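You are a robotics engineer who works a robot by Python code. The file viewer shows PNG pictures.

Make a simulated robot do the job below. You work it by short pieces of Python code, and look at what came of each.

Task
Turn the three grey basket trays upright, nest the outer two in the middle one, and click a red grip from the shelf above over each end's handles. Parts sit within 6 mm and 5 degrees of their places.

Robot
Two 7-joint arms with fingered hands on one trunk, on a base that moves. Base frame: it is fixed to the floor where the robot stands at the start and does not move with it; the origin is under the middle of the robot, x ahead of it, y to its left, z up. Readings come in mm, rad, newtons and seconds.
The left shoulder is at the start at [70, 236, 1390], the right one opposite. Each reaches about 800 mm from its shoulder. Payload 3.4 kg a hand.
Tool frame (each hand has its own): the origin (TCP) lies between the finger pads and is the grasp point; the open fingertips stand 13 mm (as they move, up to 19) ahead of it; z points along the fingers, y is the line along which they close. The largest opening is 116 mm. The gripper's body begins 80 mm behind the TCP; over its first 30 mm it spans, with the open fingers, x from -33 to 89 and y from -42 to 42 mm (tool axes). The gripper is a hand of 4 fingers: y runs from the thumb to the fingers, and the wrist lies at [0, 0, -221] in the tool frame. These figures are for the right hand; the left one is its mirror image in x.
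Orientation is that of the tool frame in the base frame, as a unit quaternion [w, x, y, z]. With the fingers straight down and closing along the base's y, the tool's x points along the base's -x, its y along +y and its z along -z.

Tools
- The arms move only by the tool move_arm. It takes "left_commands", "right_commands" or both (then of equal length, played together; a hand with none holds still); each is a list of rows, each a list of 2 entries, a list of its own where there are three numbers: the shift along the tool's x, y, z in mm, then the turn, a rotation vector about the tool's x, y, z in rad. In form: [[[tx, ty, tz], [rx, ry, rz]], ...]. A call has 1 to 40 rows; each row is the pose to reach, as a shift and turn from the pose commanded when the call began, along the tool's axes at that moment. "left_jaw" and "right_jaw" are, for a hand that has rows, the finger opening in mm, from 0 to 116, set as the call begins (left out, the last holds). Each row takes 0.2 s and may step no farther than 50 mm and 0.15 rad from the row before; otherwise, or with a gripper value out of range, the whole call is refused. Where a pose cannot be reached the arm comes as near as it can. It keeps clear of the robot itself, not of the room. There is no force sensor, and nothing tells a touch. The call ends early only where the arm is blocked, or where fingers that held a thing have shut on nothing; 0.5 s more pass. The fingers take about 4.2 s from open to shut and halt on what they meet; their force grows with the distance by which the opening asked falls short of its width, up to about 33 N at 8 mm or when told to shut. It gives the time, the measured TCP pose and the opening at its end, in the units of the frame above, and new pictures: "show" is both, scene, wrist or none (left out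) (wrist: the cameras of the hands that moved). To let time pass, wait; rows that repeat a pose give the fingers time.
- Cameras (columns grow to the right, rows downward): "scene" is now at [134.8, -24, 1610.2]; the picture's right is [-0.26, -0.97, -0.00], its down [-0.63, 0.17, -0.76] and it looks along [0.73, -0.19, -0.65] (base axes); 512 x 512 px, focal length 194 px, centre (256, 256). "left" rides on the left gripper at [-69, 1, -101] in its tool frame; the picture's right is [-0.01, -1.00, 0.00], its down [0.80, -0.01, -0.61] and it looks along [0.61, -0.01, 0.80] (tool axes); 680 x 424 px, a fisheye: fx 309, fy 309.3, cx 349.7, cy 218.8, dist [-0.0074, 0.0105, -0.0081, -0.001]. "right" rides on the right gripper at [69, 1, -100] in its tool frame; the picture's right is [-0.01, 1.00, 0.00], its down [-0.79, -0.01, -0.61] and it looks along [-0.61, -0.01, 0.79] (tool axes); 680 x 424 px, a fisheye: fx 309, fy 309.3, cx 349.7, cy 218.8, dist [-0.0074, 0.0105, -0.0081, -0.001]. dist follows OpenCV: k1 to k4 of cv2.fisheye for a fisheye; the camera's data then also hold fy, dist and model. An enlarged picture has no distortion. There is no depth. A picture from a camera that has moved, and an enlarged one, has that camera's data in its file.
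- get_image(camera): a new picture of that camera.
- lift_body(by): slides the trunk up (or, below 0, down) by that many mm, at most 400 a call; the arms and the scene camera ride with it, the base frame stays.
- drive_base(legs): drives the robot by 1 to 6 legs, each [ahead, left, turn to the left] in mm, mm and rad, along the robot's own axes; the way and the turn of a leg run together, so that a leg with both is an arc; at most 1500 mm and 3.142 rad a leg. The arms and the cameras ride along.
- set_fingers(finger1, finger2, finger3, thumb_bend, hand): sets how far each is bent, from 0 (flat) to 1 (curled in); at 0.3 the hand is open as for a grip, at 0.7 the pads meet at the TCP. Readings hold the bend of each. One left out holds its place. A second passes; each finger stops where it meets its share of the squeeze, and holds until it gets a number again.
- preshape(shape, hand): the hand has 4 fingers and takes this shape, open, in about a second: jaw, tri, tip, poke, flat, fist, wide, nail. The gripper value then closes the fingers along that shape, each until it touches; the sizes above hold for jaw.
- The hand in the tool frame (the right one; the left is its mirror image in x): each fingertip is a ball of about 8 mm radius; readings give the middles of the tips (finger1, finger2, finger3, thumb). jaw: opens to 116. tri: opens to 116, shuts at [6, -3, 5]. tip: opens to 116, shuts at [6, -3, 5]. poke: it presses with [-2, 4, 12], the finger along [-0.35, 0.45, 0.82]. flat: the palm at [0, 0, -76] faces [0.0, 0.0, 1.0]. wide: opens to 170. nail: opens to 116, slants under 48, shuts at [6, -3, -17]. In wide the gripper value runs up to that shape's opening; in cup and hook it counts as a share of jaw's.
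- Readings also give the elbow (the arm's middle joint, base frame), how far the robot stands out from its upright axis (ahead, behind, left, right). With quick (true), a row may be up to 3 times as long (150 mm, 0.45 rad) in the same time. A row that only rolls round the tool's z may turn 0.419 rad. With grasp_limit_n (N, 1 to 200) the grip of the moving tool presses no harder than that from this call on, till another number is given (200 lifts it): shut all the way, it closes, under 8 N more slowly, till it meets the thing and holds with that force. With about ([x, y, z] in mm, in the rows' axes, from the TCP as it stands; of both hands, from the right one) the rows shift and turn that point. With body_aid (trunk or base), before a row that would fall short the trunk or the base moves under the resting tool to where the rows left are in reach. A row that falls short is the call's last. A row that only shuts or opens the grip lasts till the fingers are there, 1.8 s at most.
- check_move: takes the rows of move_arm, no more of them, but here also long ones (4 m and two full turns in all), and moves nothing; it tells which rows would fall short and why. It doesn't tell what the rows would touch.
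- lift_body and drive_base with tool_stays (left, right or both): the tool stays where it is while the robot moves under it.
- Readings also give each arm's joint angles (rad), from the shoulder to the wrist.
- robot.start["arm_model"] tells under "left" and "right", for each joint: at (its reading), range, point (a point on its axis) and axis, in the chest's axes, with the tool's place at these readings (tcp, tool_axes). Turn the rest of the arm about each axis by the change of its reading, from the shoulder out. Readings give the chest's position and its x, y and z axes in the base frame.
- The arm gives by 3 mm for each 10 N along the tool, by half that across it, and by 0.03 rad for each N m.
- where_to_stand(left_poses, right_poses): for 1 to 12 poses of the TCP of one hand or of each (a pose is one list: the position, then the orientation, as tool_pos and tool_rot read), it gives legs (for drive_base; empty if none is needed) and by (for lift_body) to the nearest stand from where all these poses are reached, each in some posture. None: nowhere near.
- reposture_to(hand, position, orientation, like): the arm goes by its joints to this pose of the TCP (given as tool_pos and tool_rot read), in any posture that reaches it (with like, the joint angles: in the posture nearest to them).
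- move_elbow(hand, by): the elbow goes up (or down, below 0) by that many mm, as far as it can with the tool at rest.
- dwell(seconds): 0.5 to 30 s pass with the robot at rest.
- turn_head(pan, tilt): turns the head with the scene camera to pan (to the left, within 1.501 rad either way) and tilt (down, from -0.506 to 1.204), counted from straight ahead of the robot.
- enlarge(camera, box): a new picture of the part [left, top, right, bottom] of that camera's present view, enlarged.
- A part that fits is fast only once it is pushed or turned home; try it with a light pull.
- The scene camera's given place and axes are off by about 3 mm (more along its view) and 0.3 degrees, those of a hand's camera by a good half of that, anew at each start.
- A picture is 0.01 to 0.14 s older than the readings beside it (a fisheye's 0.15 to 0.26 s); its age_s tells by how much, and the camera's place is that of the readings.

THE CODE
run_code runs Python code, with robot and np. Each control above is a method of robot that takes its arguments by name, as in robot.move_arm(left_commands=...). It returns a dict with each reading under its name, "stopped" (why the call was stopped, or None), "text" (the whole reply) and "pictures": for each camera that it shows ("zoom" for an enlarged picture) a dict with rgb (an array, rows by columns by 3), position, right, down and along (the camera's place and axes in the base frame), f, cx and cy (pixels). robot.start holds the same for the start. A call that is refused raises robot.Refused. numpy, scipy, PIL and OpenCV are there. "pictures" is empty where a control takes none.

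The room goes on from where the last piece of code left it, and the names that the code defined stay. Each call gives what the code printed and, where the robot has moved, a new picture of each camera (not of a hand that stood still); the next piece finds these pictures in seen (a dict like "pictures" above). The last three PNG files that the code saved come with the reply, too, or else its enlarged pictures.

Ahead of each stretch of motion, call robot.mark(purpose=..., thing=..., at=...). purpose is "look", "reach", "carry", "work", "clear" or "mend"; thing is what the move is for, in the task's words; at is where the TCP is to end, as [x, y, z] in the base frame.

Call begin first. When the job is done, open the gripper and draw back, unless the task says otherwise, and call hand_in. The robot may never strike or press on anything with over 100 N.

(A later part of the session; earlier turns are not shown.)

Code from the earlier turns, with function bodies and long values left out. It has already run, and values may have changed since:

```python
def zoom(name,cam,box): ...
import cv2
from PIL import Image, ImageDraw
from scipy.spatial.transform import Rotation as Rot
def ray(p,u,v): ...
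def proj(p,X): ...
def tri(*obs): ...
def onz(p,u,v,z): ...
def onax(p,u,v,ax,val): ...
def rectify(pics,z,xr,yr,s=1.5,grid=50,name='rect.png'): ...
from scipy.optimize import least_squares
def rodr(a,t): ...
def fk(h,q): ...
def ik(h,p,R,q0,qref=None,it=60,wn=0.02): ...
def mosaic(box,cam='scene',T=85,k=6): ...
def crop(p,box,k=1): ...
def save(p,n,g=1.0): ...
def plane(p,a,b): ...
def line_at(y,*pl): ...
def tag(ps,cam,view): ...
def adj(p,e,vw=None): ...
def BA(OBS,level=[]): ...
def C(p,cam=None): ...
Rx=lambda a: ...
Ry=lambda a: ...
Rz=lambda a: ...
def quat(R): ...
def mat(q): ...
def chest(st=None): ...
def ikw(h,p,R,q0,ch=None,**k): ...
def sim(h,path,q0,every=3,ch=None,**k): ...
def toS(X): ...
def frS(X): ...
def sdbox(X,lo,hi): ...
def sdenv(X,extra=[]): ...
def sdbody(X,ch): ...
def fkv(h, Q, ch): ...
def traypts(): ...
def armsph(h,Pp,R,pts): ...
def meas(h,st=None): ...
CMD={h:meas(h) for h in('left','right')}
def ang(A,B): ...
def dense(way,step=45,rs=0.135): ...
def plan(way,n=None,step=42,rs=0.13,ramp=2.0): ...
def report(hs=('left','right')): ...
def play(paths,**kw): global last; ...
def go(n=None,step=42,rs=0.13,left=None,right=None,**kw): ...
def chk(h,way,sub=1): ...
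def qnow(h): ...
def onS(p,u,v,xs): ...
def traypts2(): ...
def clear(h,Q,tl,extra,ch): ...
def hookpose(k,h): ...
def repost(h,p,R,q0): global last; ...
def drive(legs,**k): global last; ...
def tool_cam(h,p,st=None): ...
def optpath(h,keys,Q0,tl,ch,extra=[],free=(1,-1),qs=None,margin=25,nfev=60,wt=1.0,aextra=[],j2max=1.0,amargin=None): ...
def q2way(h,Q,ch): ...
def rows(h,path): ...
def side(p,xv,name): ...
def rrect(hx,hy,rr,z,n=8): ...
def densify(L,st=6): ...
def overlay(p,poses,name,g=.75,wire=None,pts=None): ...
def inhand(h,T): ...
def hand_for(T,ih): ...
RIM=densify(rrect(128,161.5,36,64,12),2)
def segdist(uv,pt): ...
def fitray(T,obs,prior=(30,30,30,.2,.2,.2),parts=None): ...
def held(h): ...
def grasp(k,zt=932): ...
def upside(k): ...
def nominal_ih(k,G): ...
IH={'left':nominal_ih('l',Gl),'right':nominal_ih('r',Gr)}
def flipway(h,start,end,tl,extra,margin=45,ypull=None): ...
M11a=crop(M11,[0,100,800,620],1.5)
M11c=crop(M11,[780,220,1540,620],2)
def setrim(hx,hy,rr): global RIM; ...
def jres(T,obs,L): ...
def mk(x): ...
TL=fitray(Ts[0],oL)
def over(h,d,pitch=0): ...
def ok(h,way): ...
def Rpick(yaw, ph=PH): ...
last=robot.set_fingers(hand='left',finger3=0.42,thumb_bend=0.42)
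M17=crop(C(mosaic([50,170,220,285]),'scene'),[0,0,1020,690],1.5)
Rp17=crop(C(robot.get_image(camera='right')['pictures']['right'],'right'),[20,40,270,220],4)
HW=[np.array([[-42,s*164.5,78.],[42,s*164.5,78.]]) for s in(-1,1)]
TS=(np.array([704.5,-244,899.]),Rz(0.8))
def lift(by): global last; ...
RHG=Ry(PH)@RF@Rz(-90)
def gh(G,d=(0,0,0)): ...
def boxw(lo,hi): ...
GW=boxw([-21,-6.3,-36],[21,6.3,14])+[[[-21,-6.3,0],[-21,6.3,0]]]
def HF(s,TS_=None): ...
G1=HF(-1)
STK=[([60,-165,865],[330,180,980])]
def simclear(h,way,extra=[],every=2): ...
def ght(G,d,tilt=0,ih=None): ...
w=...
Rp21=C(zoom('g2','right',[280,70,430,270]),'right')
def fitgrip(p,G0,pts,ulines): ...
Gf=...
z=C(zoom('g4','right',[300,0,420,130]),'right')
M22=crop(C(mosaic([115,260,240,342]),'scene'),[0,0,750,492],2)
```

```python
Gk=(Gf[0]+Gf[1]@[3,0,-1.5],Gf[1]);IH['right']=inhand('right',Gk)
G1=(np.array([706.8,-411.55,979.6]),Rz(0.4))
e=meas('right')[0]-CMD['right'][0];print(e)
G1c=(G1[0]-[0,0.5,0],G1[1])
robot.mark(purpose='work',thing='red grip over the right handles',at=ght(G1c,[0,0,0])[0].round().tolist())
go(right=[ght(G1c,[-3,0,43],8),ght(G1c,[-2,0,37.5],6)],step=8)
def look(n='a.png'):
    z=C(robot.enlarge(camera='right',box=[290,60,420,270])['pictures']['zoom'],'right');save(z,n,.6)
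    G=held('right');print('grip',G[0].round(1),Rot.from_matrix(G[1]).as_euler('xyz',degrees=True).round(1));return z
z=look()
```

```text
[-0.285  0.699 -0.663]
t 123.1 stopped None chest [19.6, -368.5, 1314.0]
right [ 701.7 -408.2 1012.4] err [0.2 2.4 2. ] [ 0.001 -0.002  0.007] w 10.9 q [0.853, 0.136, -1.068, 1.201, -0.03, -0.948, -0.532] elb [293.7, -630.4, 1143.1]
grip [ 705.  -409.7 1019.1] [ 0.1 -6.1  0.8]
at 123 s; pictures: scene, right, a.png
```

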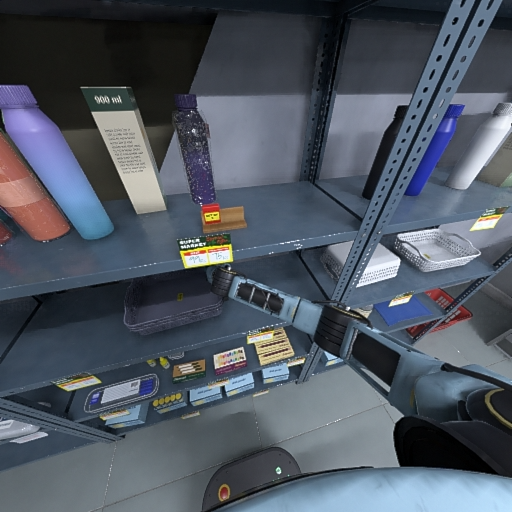

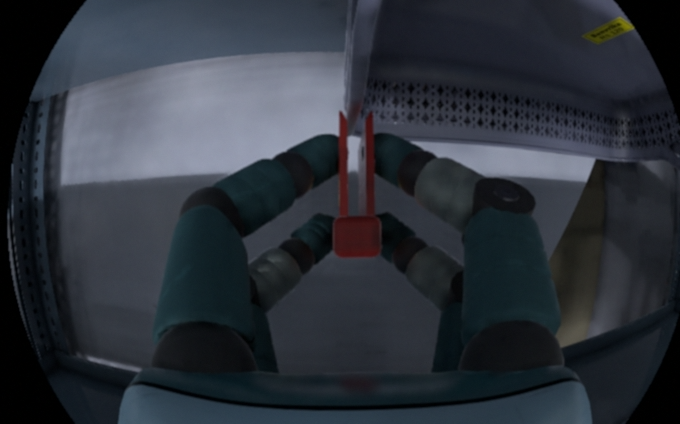

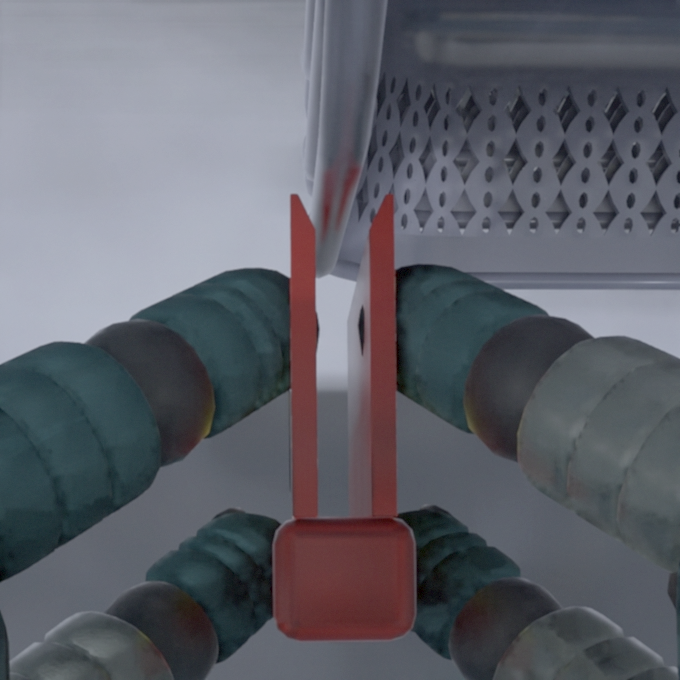

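```python
G=held('right')
print(proj(z,G[0]+np.array([[-21,0,-36],[21,0,-36],[-21,0,0]])@G[1].T))
for uv in((325,262),(331,225),(338,185),(345,130)):
    X=onz(z,*uv,977.5);print(X,(X-G[0])@G[1])
z2=C(robot.enlarge(camera='right',box=[325,60,385,160])['pictures']['zoom'],'right');save(z2,'a.png',.6)
```

```text
[[349.981 216.572]
 [333.239 312.893]
 [353.397 528.725]]
[ 729.555 -410.6    977.5  ] [ 19.979  -1.294 -43.949]
[ 706.104 -410.994  977.5  ] [ -3.341  -1.371 -41.447]
[ 687.946 -411.241  977.5  ] [-21.397  -1.371 -39.51 ]
[ 670.254 -411.732  977.5  ] [-38.994  -1.621 -37.622]
at 123 s; pictures: a.png
```

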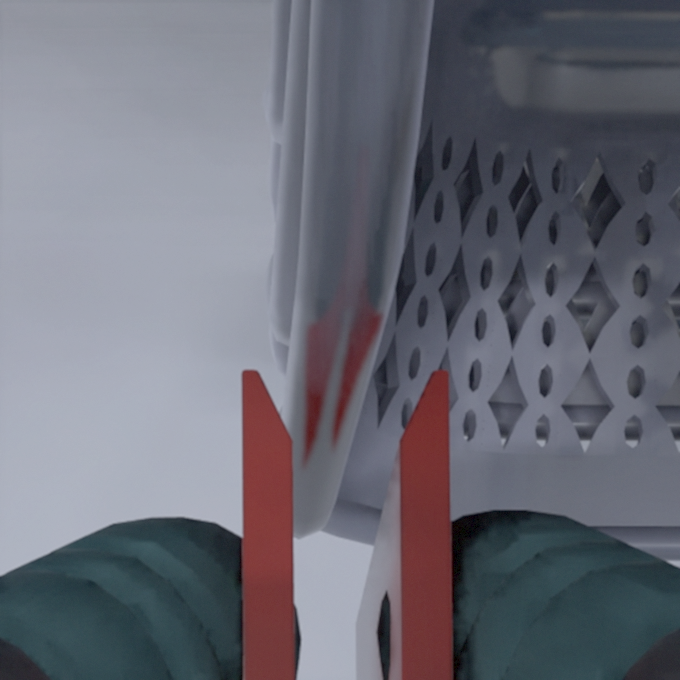

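```python
go(right=[ght(G1c,[-1,0,30],3),ght(G1c,[0,0,18],0)],step=5)
z=look();print(last['right_fingertips'])
```

```text
t 124.8 stopped None chest [19.6, -368.6, 1314.0]
right [ 704.2 -409.   992.6] err [1.4 1.6 1.3] [-0.002 -0.001  0.001] w 10.9 q [0.885, 0.096, -1.056, 1.101, 0.093, -0.956, -0.618] elb [301.2, -619.5, 1148.4]
grip [ 708.2 -410.5  998.9] [-0.1 -0.1  0.5]
[[18.9, 10.6, 3.7], [-19.7, 12.9, 4.6], [-19.0, -12.9, 4.6], [19.7, -10.2, 3.1]]
at 125 s; pictures: scene, right, a.png
```

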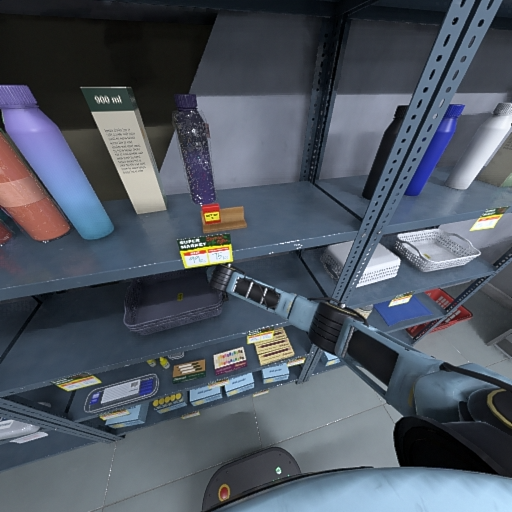

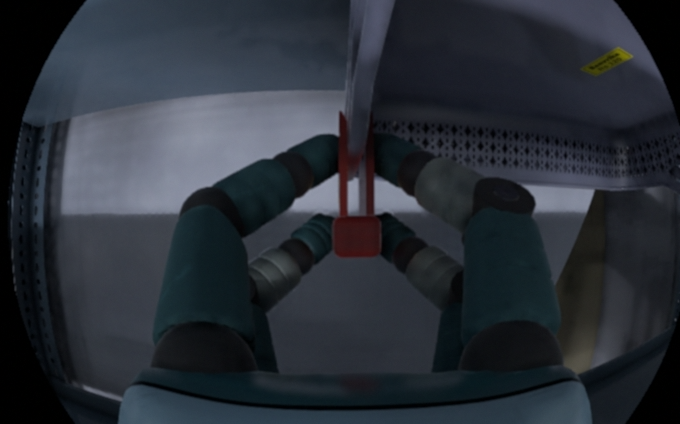

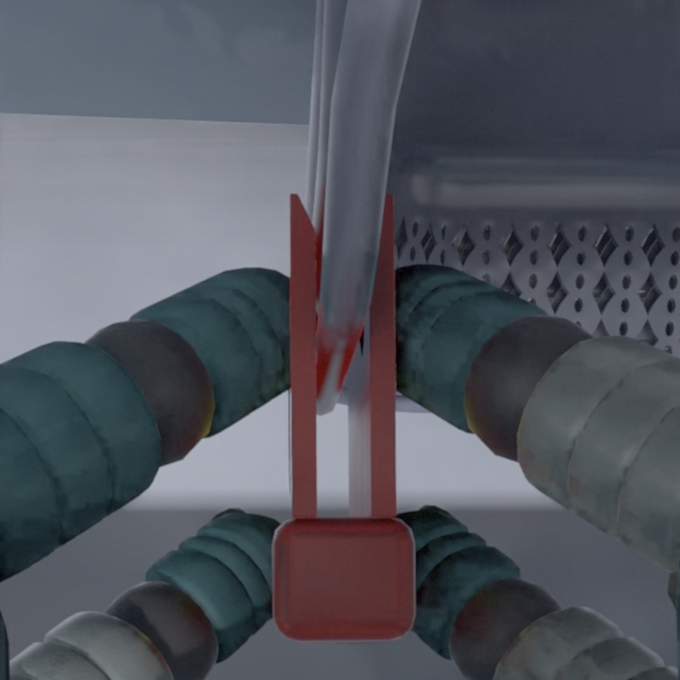

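```python
go(right=[ght(G1c,[-1,0,-3.5],0)],step=4)
z=look();print(last['right_fingertips'])
```

```text
t 126.5 stopped None chest [18.0, -369.7, 1314.0]
right [ 702.8 -410.   975.2] err [1.  0.6 5.4] [-0.001 -0.006  0.004] w 11.0 q [0.867, 0.08, -1.065, 1.052, 0.061, -0.906, -0.595] elb [296.0, -614.3, 1145.6]
grip [ 706.7 -411.5  981.5] [-0.1 -0.3  0.6]
[[18.9, 10.6, 3.7], [-19.7, 12.9, 4.6], [-19.0, -12.9, 4.6], [19.7, -10.2, 3.1]]
at 127 s; pictures: scene, right, a.png
```

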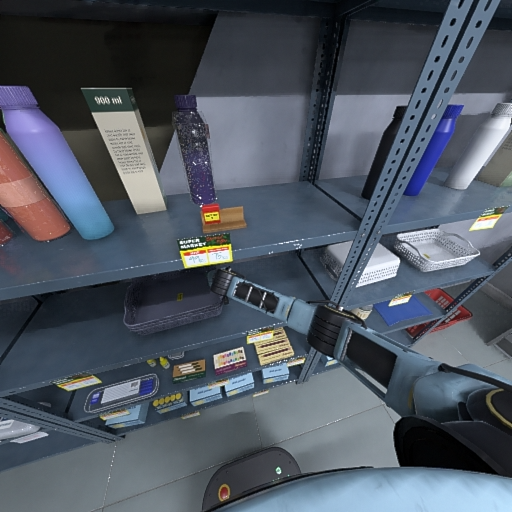

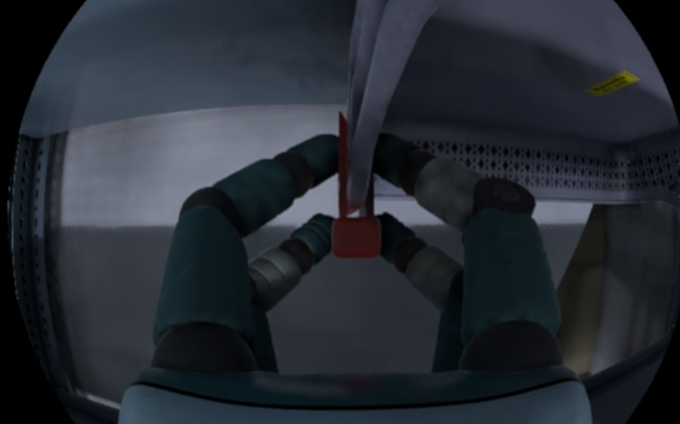

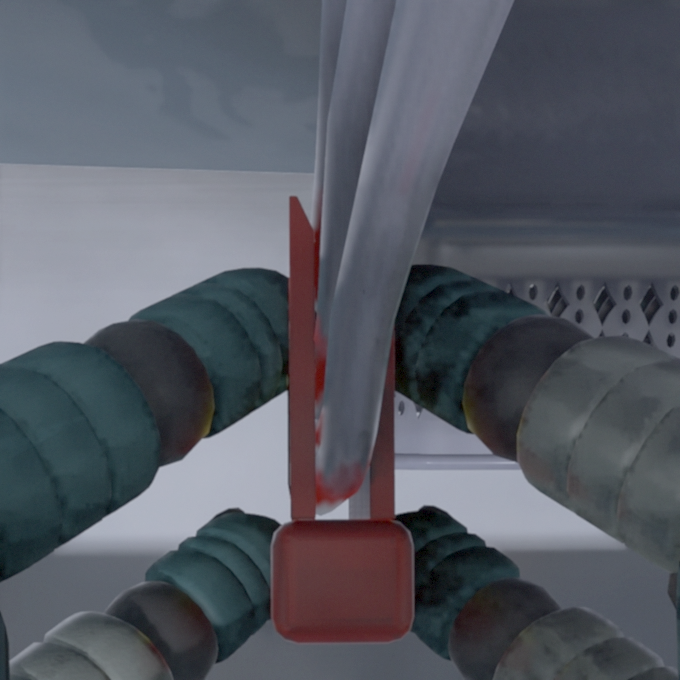

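```python
play({'right':[ght(G1c,[-1,0,-5]),ght(G1c,[-1,0,-6.5]),ght(G1c,[-1,0,-7.5])]})
z=look();print(last['right_fingertips'])
```

```text
t 127.5 stopped None chest [16.2, -368.7, 1313.4]
right [ 702.6 -409.9  974.8] err [0.8 0.7 9. ] [-0.001 -0.012  0.004] w 11.0 q [0.866, 0.077, -1.065, 1.042, 0.056, -0.897, -0.592] elb [296.2, -612.7, 1147.2]
grip [ 706.5 -411.4  981.1] [-0.1 -0.7  0.6]
[[18.9, 10.6, 3.7], [-19.7, 12.9, 4.6], [-19.0, -12.9, 4.6], [18.4, -10.0, 2.6]]
at 128 s; pictures: scene, a.png
```

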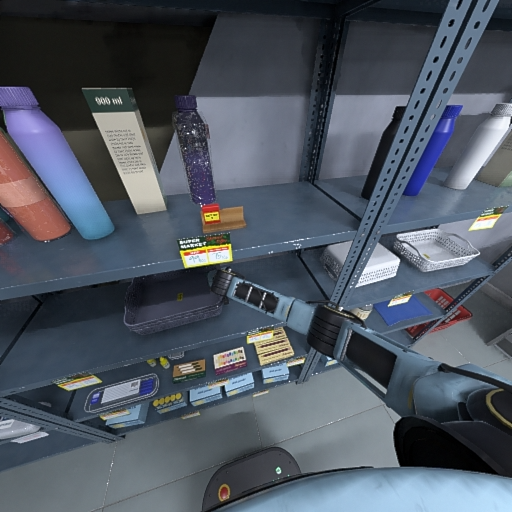

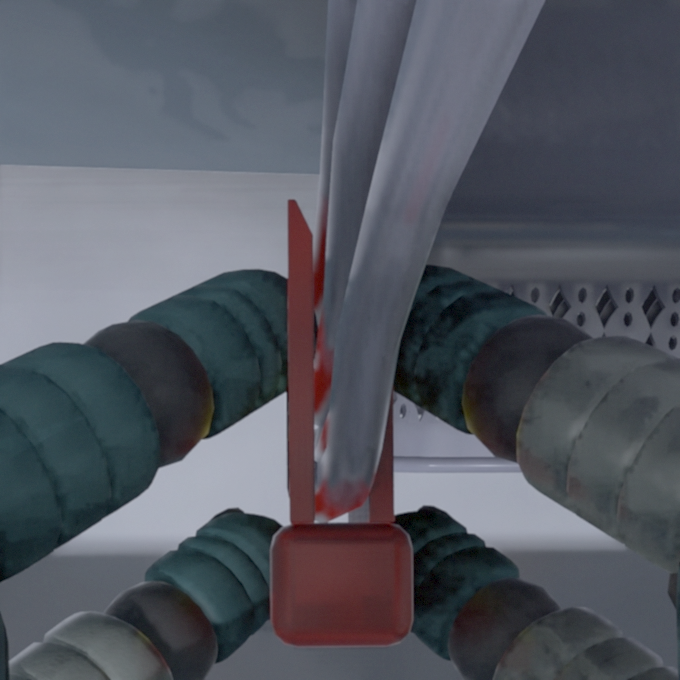

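```python
play({'right':[ght(G1c,[-1,0,d]) for d in(-4,0,3,5,6.5)]})
z=look();print(last['right_fingertips'])
M23=crop(C(mosaic([115,260,240,342]),'scene'),[0,0,750,492],2);overlay(M23,[TS,(TS[0]-[0,0,15.6],TS[1]),(TS[0]-[0,0,31.2],TS[1])],'b.png',.6,wire=[RIM])
```

```text
t 128.9 stopped None chest [17.4, -367.1, 1313.7]
right [ 701.6 -410.3  981.9] err [-0.2  0.3  2.1] [-0.    -0.001  0.007] w 11.0 q [0.869, 0.089, -1.059, 1.079, 0.072, -0.93, -0.606] elb [297.4, -616.2, 1145.0]
grip [ 705.6 -411.8  988.2] [-0.  -0.1  0.8]
[[18.9, 10.6, 3.7], [-19.7, 12.9, 4.6], [-19.0, -12.9, 4.6], [19.2, -8.5, 2.5]]
at 129 s; pictures: scene, right, a.png, b.png
```

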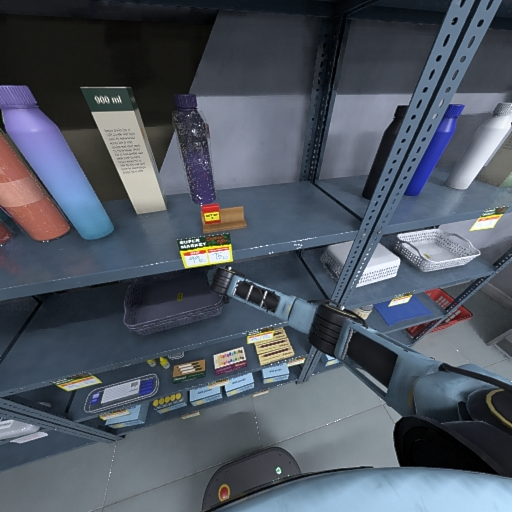

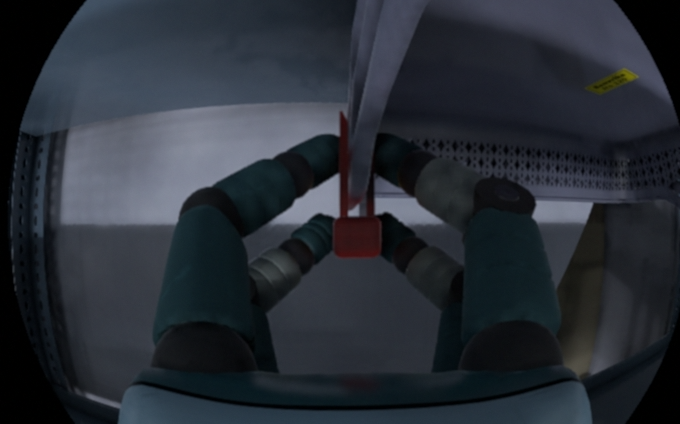

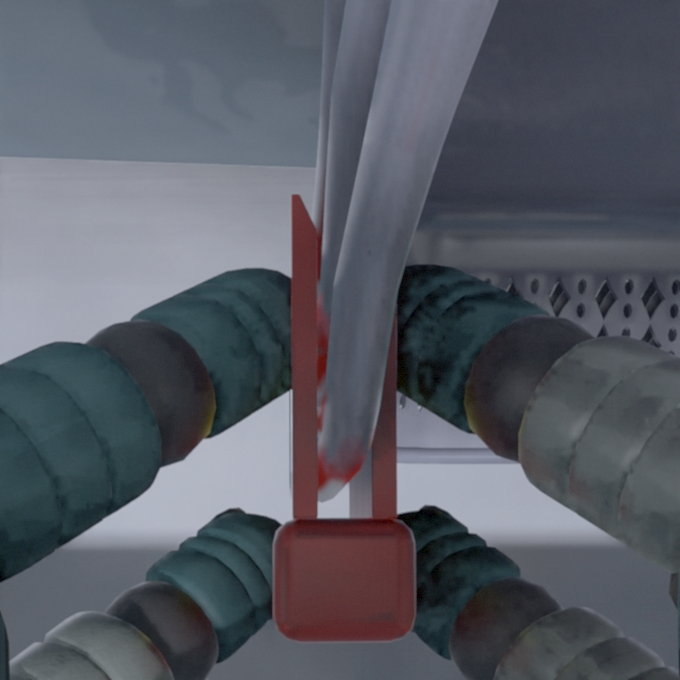

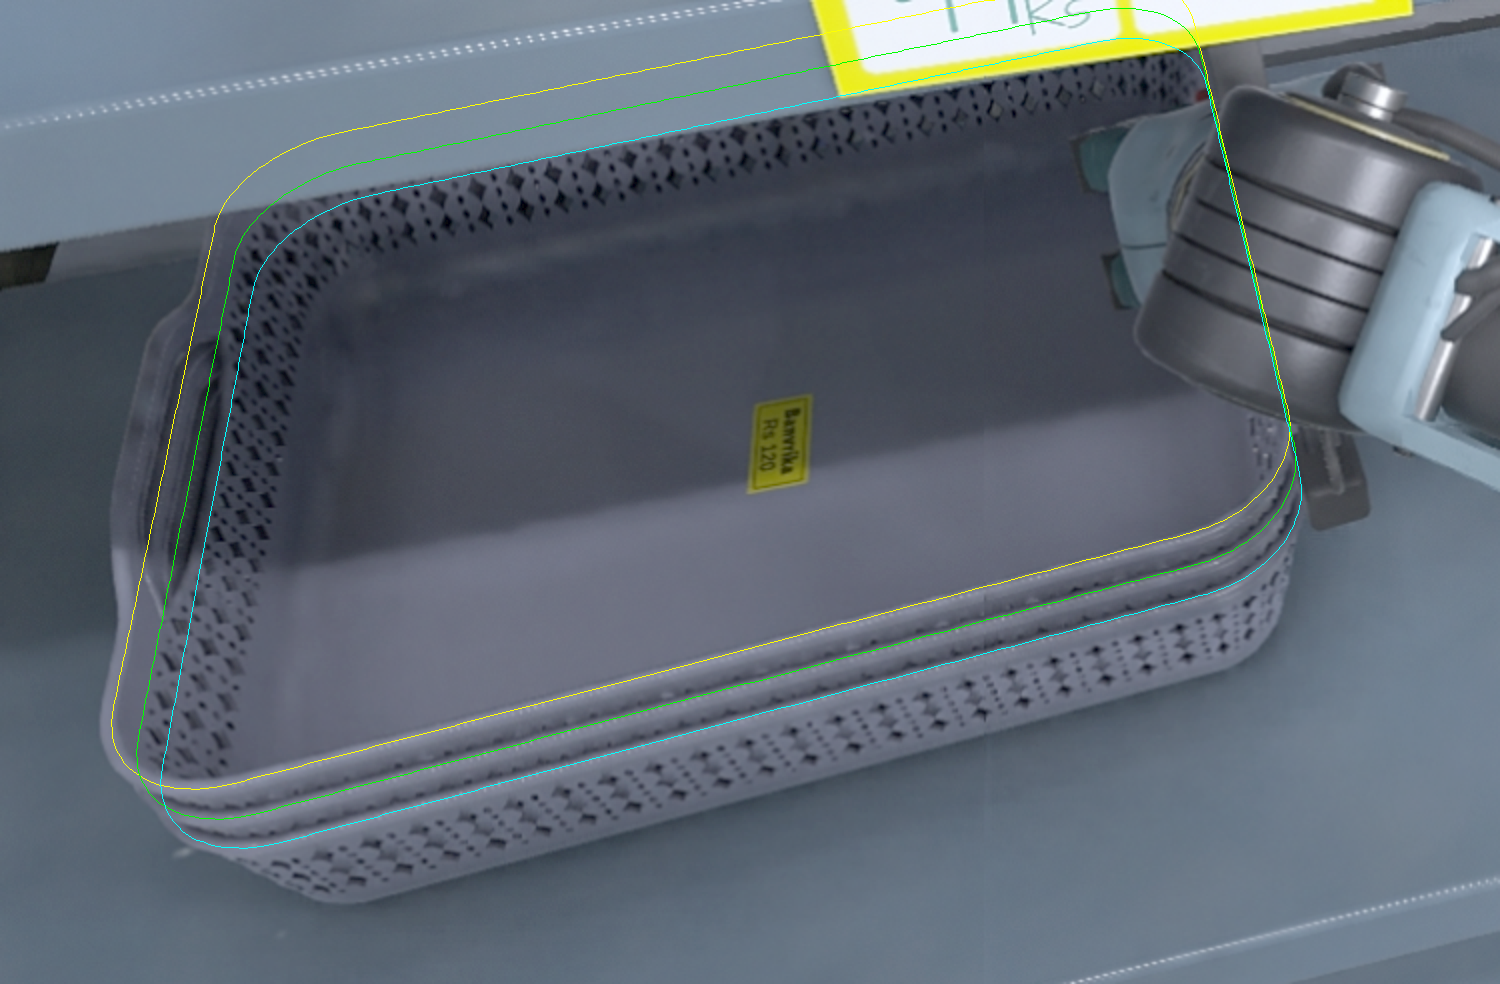

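```python
play({'right':[ght(G1c,[-1,0,d]) for d in(9,11,11,11)]})
z=look();print(last['right_fingertips'])
M24=crop(C(mosaic([115,260,240,342]),'scene'),[0,0,750,492],2)
Image.fromarray((255*(np.hstack([m['rgb'][400:780,900:1400] for m in(M22,M23,M24)])/255.)**.6).astype(np.uint8)).save('b.png')
```

```text
t 129.7 stopped None chest [17.8, -366.9, 1313.7]
right [ 702.7 -409.3  984.9] err [0.9 1.3 0.6] [-0.002 -0.001  0.006] w 11.0 q [0.874, 0.093, -1.056, 1.093, 0.08, -0.944, -0.613] elb [296.2, -614.1, 1148.7]
grip [ 706.7 -410.8  991.2] [-0.1 -0.1  0.7]
[[18.9, 10.6, 3.7], [-19.7, 12.9, 4.6], [-19.0, -12.9, 4.6], [19.2, -8.5, 2.5]]
at 130 s; pictures: scene, right, a.png, b.png
```

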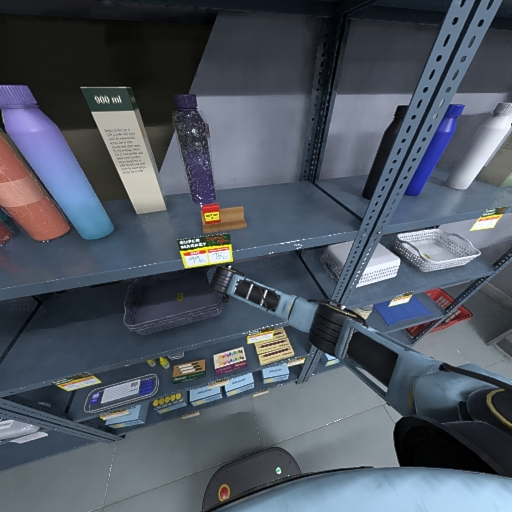

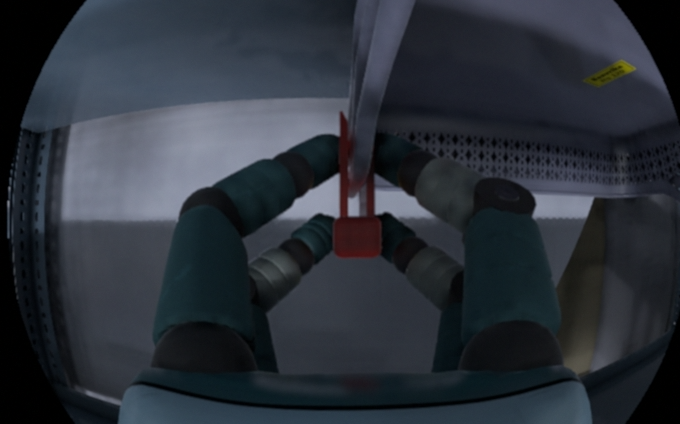

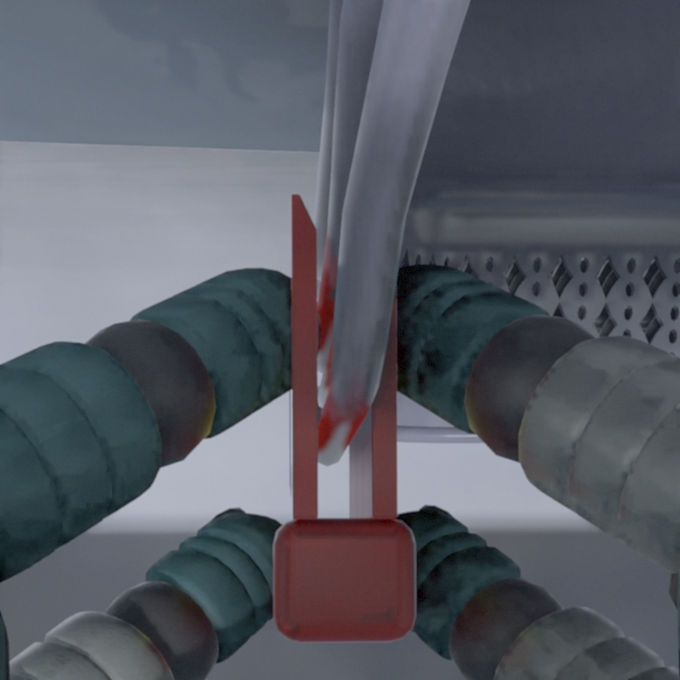

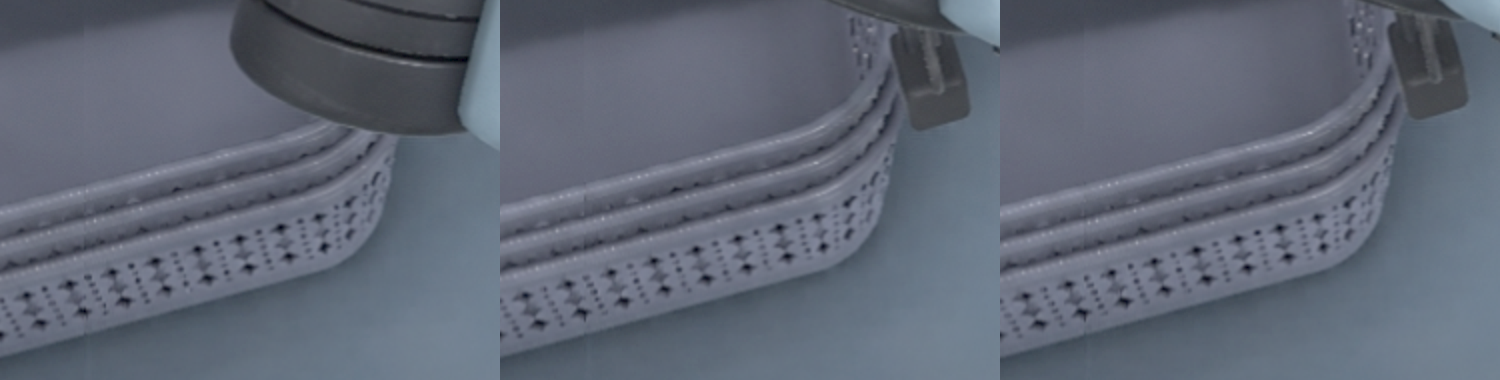

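```python
def endview(p,T,s,name,flare=0.152,y0=165.3,k=6):
    xs=np.arange(-90,90,1/k);zs=np.arange(95,0,-1/k);X,Zz=np.meshgrid(xs,zs)
    L=np.stack([X.ravel(),s*(y0-(78-Zz.ravel())*flare),Zz.ravel()],1)
    uv=proj(p,T[0]+L@T[1].T).reshape(X.shape+(2,)).astype(np.float32)-.5
    im=cv2.remap(np.array(p['rgb']),uv[...,0],uv[...,1],cv2.INTER_CUBIC);im=np.clip((im-30.)*2.2,0,255).astype(np.uint8);I=Image.fromarray(im);d=ImageDraw.Draw(I,'RGBA')
    for x in range(-90,90,10):d.line([((x+90)*k,0),((x+90)*k,999)],fill=(255,255,0,50));d.text(((x+90)*k,0),str(x))
    for z_ in range(0,95,10):d.line([(0,(95-z_)*k),(1999,(95-z_)*k)],fill=(255,255,0,50));d.text((0,(95-z_)*k),str(z_))
    I.save(name)
endview(M11a,TL,-1,'a.png');endview(M17,TS,1,'b.png');endview(M11c,(np.array([686.5,-243.3,868.2]),np.eye(3)),1,'c.png')
```

```text
at 130 s; pictures: a.png, b.png, c.png
```

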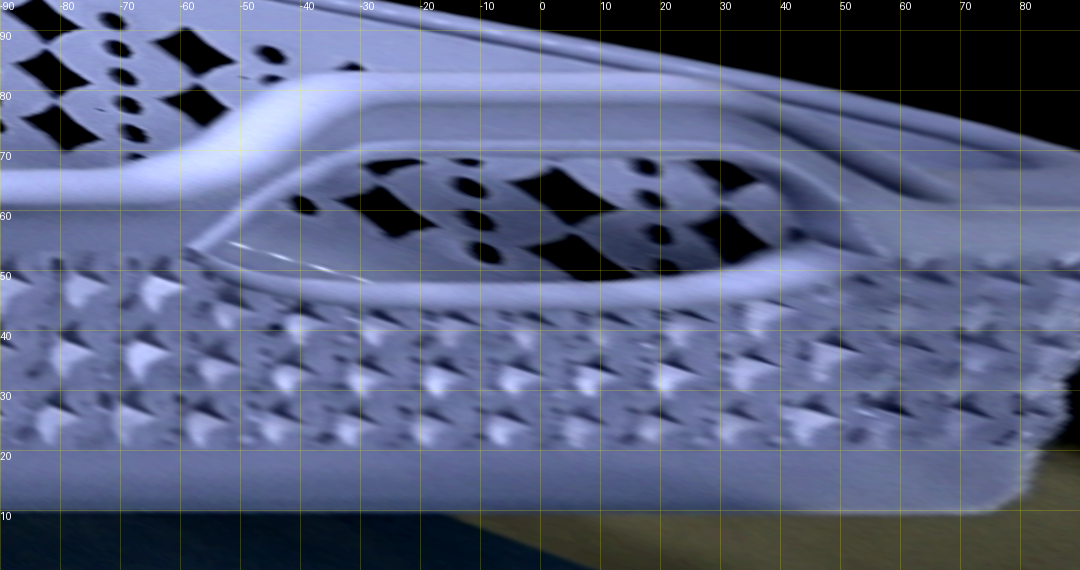

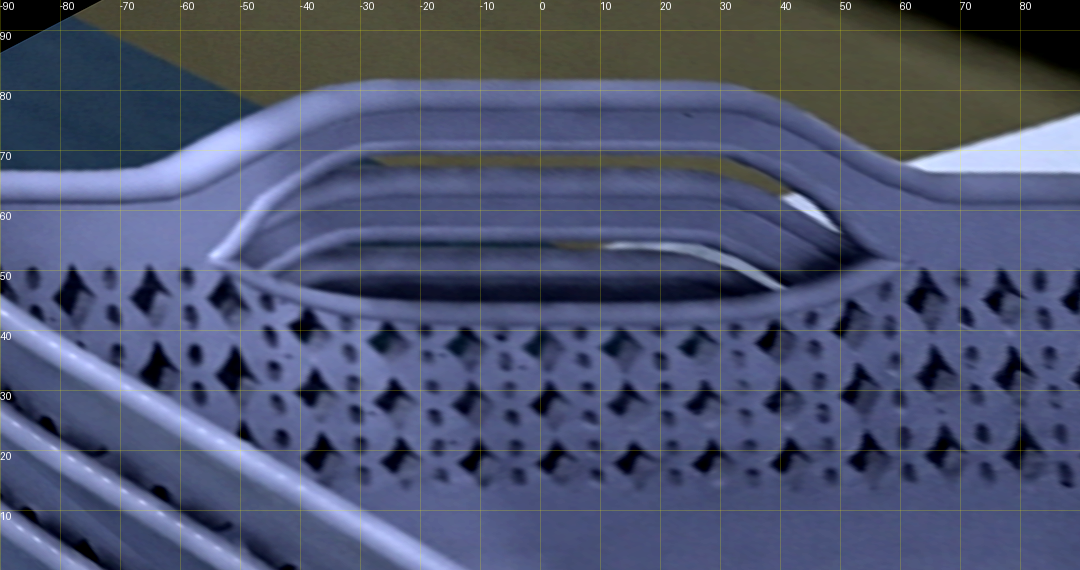

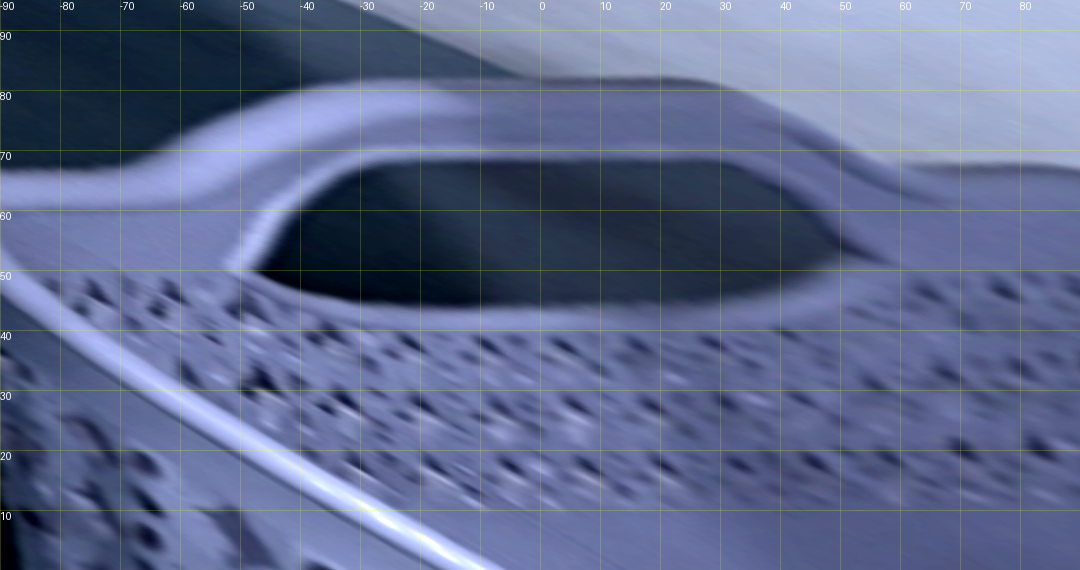

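```python
robot.mark(purpose='work',thing='red grip over the right handles',at=ght(G1c,[0,0,0])[0].round().tolist())
go(right=[ght(G1c,[-2,0,27],2.5),ght(G1c,[-2,0,41],7)],step=8)
z=look('b.png')
```

```text
t 131.3 stopped None chest [17.8, -367.0, 1313.7]
right [ 703.6 -410.5 1014.2] err [2.  0.1 0.3] [-0.004  0.002  0.004] w 11.0 q [0.848, 0.14, -1.063, 1.211, -0.049, -0.948, -0.531] elb [291.8, -635.0, 1143.7]
grip [ 706.8 -412.  1020.9] [-0.2 -6.9  0.6]
at 131 s; pictures: scene, right, b.png
```

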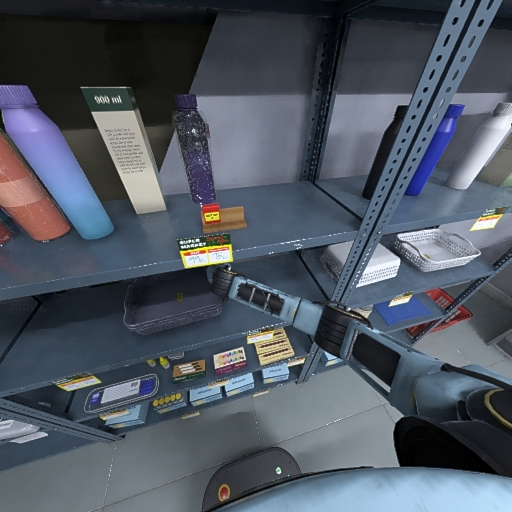

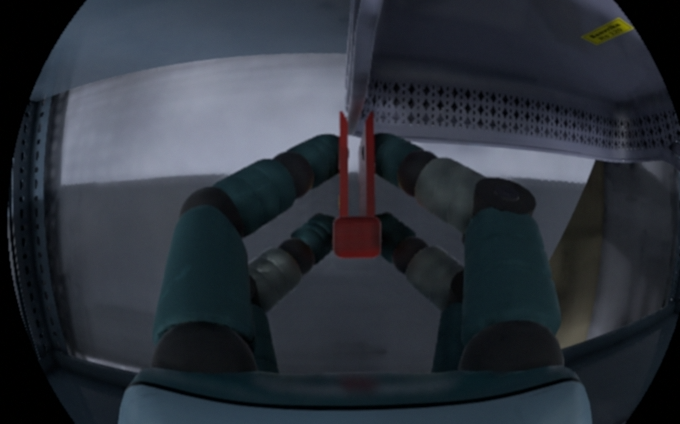

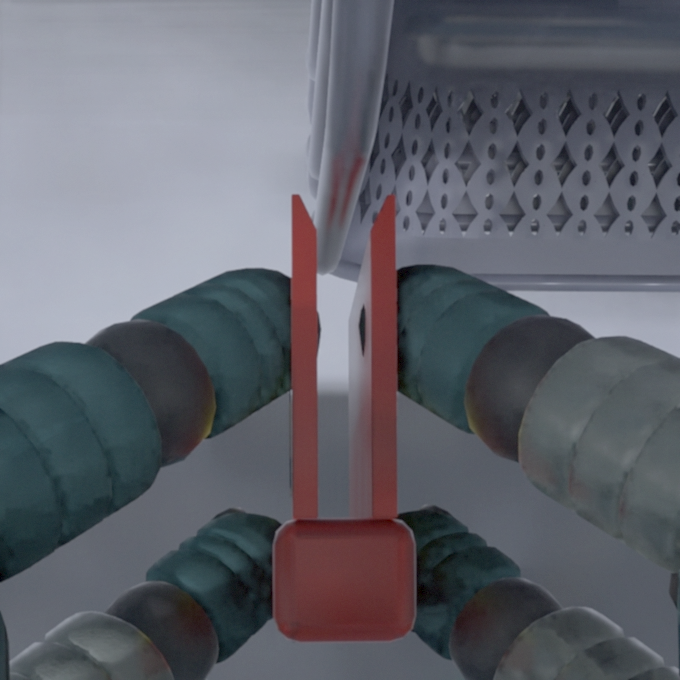

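```python
def sticker(p,zs=902.5):
    a=np.array(p['rgb']).astype(float);m=((a[...,0]+a[...,1])/2>a[...,2]*1.6+8).astype(np.uint8)
    m=cv2.morphologyEx(m,cv2.MORPH_CLOSE,np.ones((5,5),np.uint8));cs,_=cv2.findContours(m,cv2.RETR_EXTERNAL,cv2.CHAIN_APPROX_NONE)
    hull=cv2.convexHull(max(cs,key=cv2.contourArea))[:,0]+.5
    X=np.array([onz(p,u,v,zs)[:2] for u,v in hull],np.float32);return cv2.minAreaRect(X)
zs=C(robot.enlarge(camera='right',box=[570,5,645,60])['pictures']['zoom'],'right');save(zs,'a.png',.6)
full=C(robot.get_image(camera='right')['pictures']['right'],'right')
for z_ in(901,903):
    print(z_,sticker(crop(full,[560,0,660,70],6),z_),sticker(crop(M24,[700,350,860,540]),z_),sticker(crop(M22,[700,350,860,540]),z_))
G=held('right');Gq=fitgrip(z,G,[([-21,-5.85,-36],(292,194)),([-21,5.85,-36],(395,194)),([-21,-5.85,0],(293,519)),([-21,5.85,0],(397,518)),([-21,-3,-32],(316,231)),([-21,3,-32],(371,231)),([21,3,-32],(349,325))],[([21,3,-2],350),([21,-5.85,-5],291)])
print(Gq[0],Rot.from_matrix(Gq[1]).as_euler('xyz',degrees=True))
print('far rim',onz(z,600,281,963),onz(full,500,146,963),onz(full,600,158,963))
```

```text
901 ((707.6030883789062, -244.4547119140625), (19.161998748779297, 38.664310455322266), 87.00239562988281) ((701.7177124023438, -244.0059051513672), (18.795825958251953, 37.36008834838867), 86.42302703857422) ((701.5638427734375, -244.36541748046875), (18.817546844482422, 37.42616271972656), 86.75216674804688)
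903 ((705.3095703125, -247.6378173828125), (18.812294006347656, 37.958675384521484), 87.00225830078125) ((699.9718627929688, -244.4818878173828), (18.736623764038086, 37.242454528808594), 86.42302703857422) ((699.8178100585938, -244.8402557373047), (18.758281707763672, 37.30826950073242), 86.7522201538086)
res [-1.1  0.4  0.9  1.2 -1.1 -0.5  1.   0.2  0.7 -0.7 -0.4 -0.4 -0.7 -0.3 -0.8  1.5 -1.4  0.2  0.2  0.2 -0.1  0.2] d [-4.3  0.5  0.7] [ 0.3 -0.1  0.3]
[ 702.445 -411.458 1021.642] [ 0.086 -6.966  0.862]
far rim [ 856.798 -322.685  963.   ] [ 863.934 -252.377  963.   ] [859.903 -97.566 963.   ]
at 131 s; pictures: a.png
```

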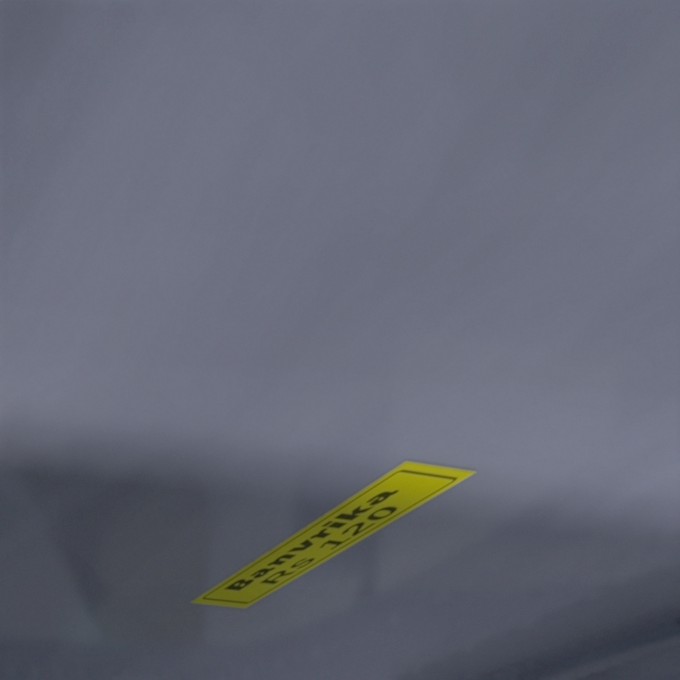

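```python
Lz=robot.enlarge(camera='left',box=[270,30,380,170])['pictures']['zoom'];overlay(Lz,[TS],'a.png',.6,wire=[RIM]+HW)
Lf=robot.get_image(camera='left')['pictures']['left']
print('left',sticker(crop(Lf,[325,100,365,135],8),902))
print('Rp17',sticker(crop(Rp17,[480,380,600,440]),902))
print('far L',tri((M17,890,501),(M22,756,404)),tri((M17,890,501),(M22,756,404),(zs,247,608)),onz(zs,247,608,902.1))
print('far R',tri((M17,951,492),(M22,814,394)),tri((M17,951,492),(M22,814,394),(zs,190,603)),onz(zs,190,603,902.1))
print(tool_cam('right',robot.get_image(camera='right')['pictures']['right'])['position'],full['position'],meas('right')[0])
M25=crop(C(mosaic([115,260,240,342]),'scene'),[0,0,750,492],2);save(M25,'b.png',.6)
fz=crop(full,[330,0,680,260],3.5);overlay(fz,[TS],'c.png',.6,wire=[RIM]+HW)
```

```text
left ((704.2509155273438, -244.0296630859375), (17.06708335876465, 35.40681076049805), 86.43768310546875)
Rp17 ((708.1602172851562, -247.98866271972656), (15.086333274841309, 22.013513565063477), 87.44798278808594)
far L (array([ 721.227, -236.028,  900.939]), [0.1, 0.1]) (array([ 725.597, -235.299,  899.354]), [0.8, 2.2, 2.9]) [ 726.645 -236.941  902.1  ]
far R (array([ 718.622, -255.545,  902.27 ]), [0.1, 0.1]) (array([ 724.367, -254.684,  899.549]), [0.5, 2.5, 2.9]) [ 725.541 -256.297  902.1  ]
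[  68.79     0.753 -101.715] [ 581.945 -418.861 1010.582] [ 703.6 -410.5 1014.2]
at 131 s; pictures: a.png, b.png, c.png
```

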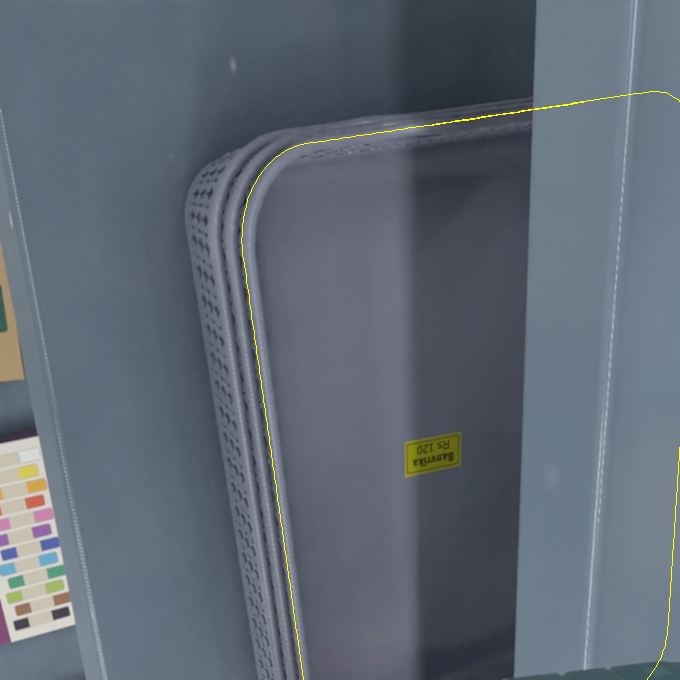

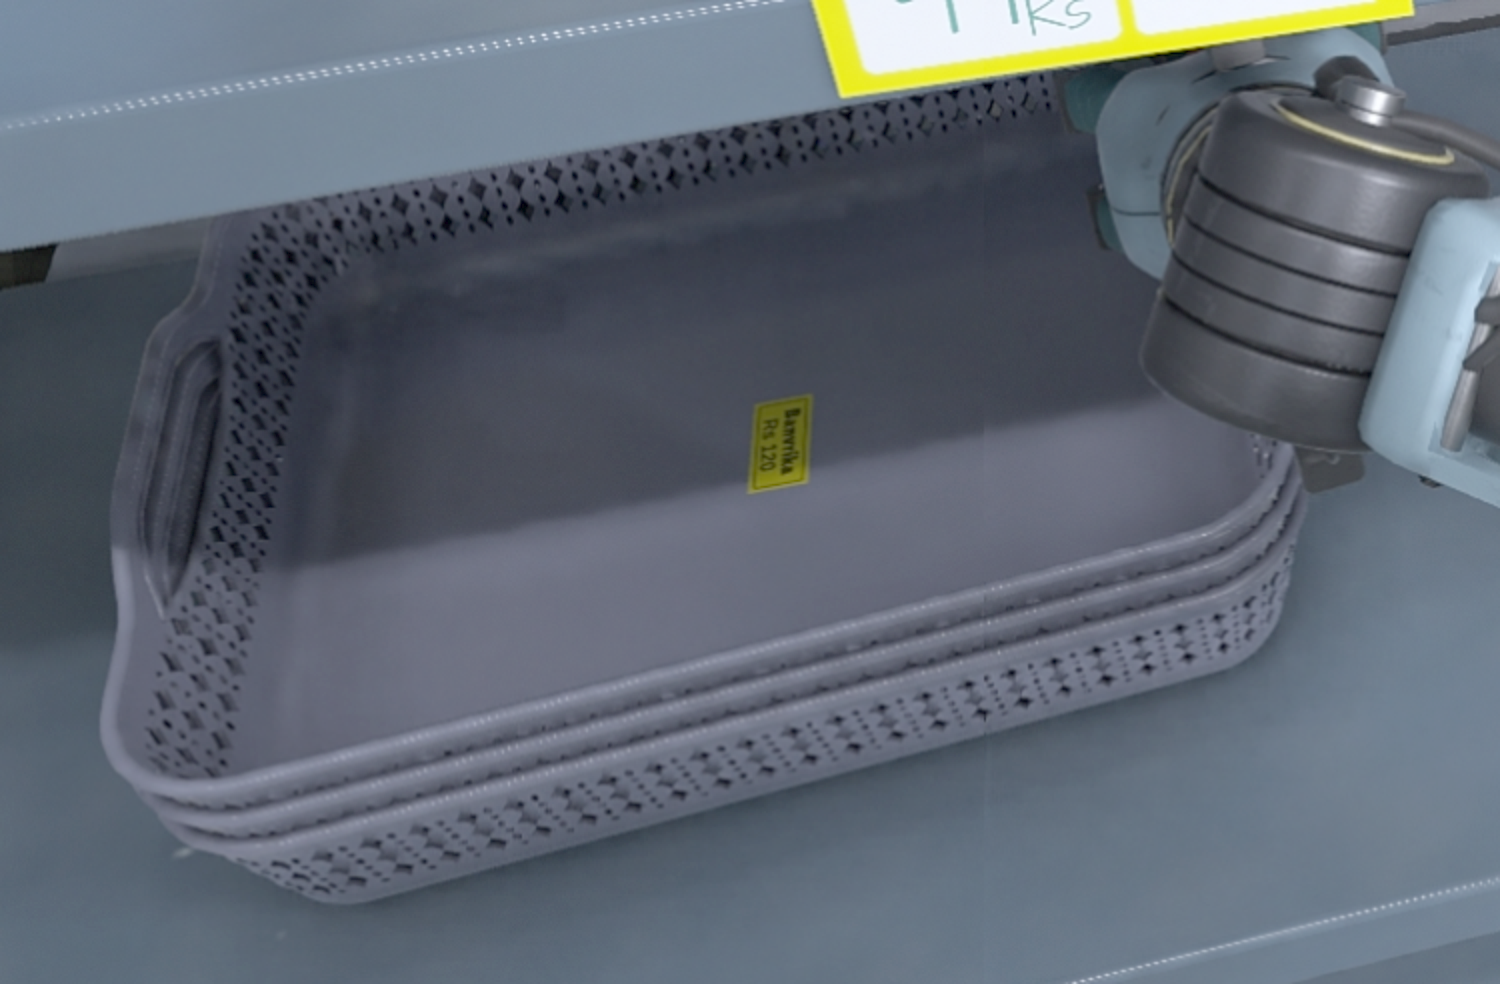

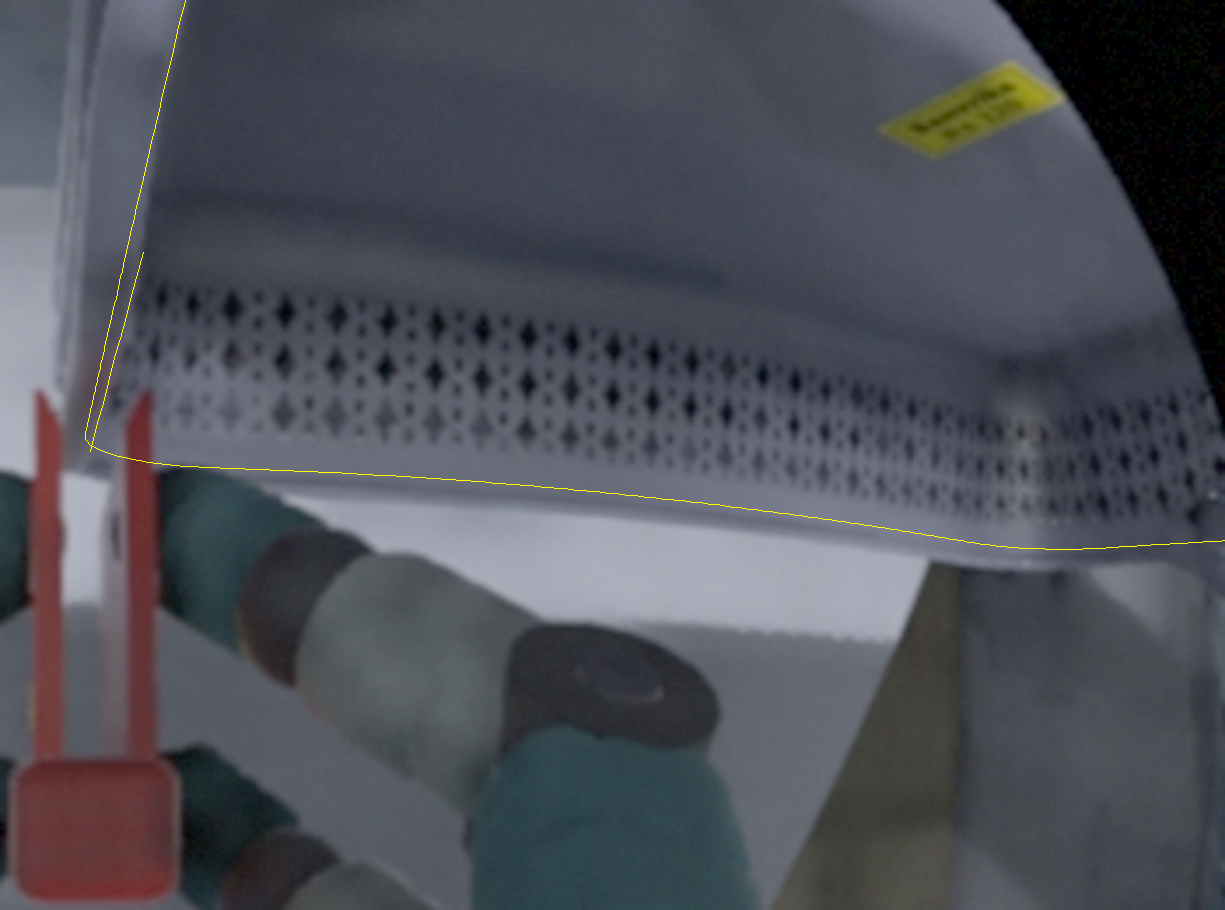

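```python
path=plan([CMD['right'],ght(G1c,[-1,0.3,30],3),ght(G1c,[0,0.5,18]),ght(G1c,[0,0.5,2])],step=6)+[ght(G1c,[0,0.5,d]) for d in(-1,-4,-7,-9,-10,-10,-10)]
play({'right':path})
z=look();print(last['right_fingertips']);Fp=robot.get_image(camera='right')['pictures']['right']
```

```text
t 134.5 stopped None chest [15.6, -368.9, 1314.7]
right [ 701.9 -408.6  975.7] err [-0.9  1.5 12.4] [ 0.005 -0.01   0.006] w 11.4 q [0.866, 0.07, -1.056, 1.03, 0.052, -0.888, -0.599] elb [297.8, -609.7, 1149.0]
grip [ 705.8 -410.1  982. ] [ 0.3 -0.6  0.8]
[[18.9, 10.6, 3.7], [-19.7, 12.9, 4.6], [-18.9, -13.1, 3.3], [17.7, -8.7, 2.8]]
at 135 s; pictures: scene, right, left, a.png
```

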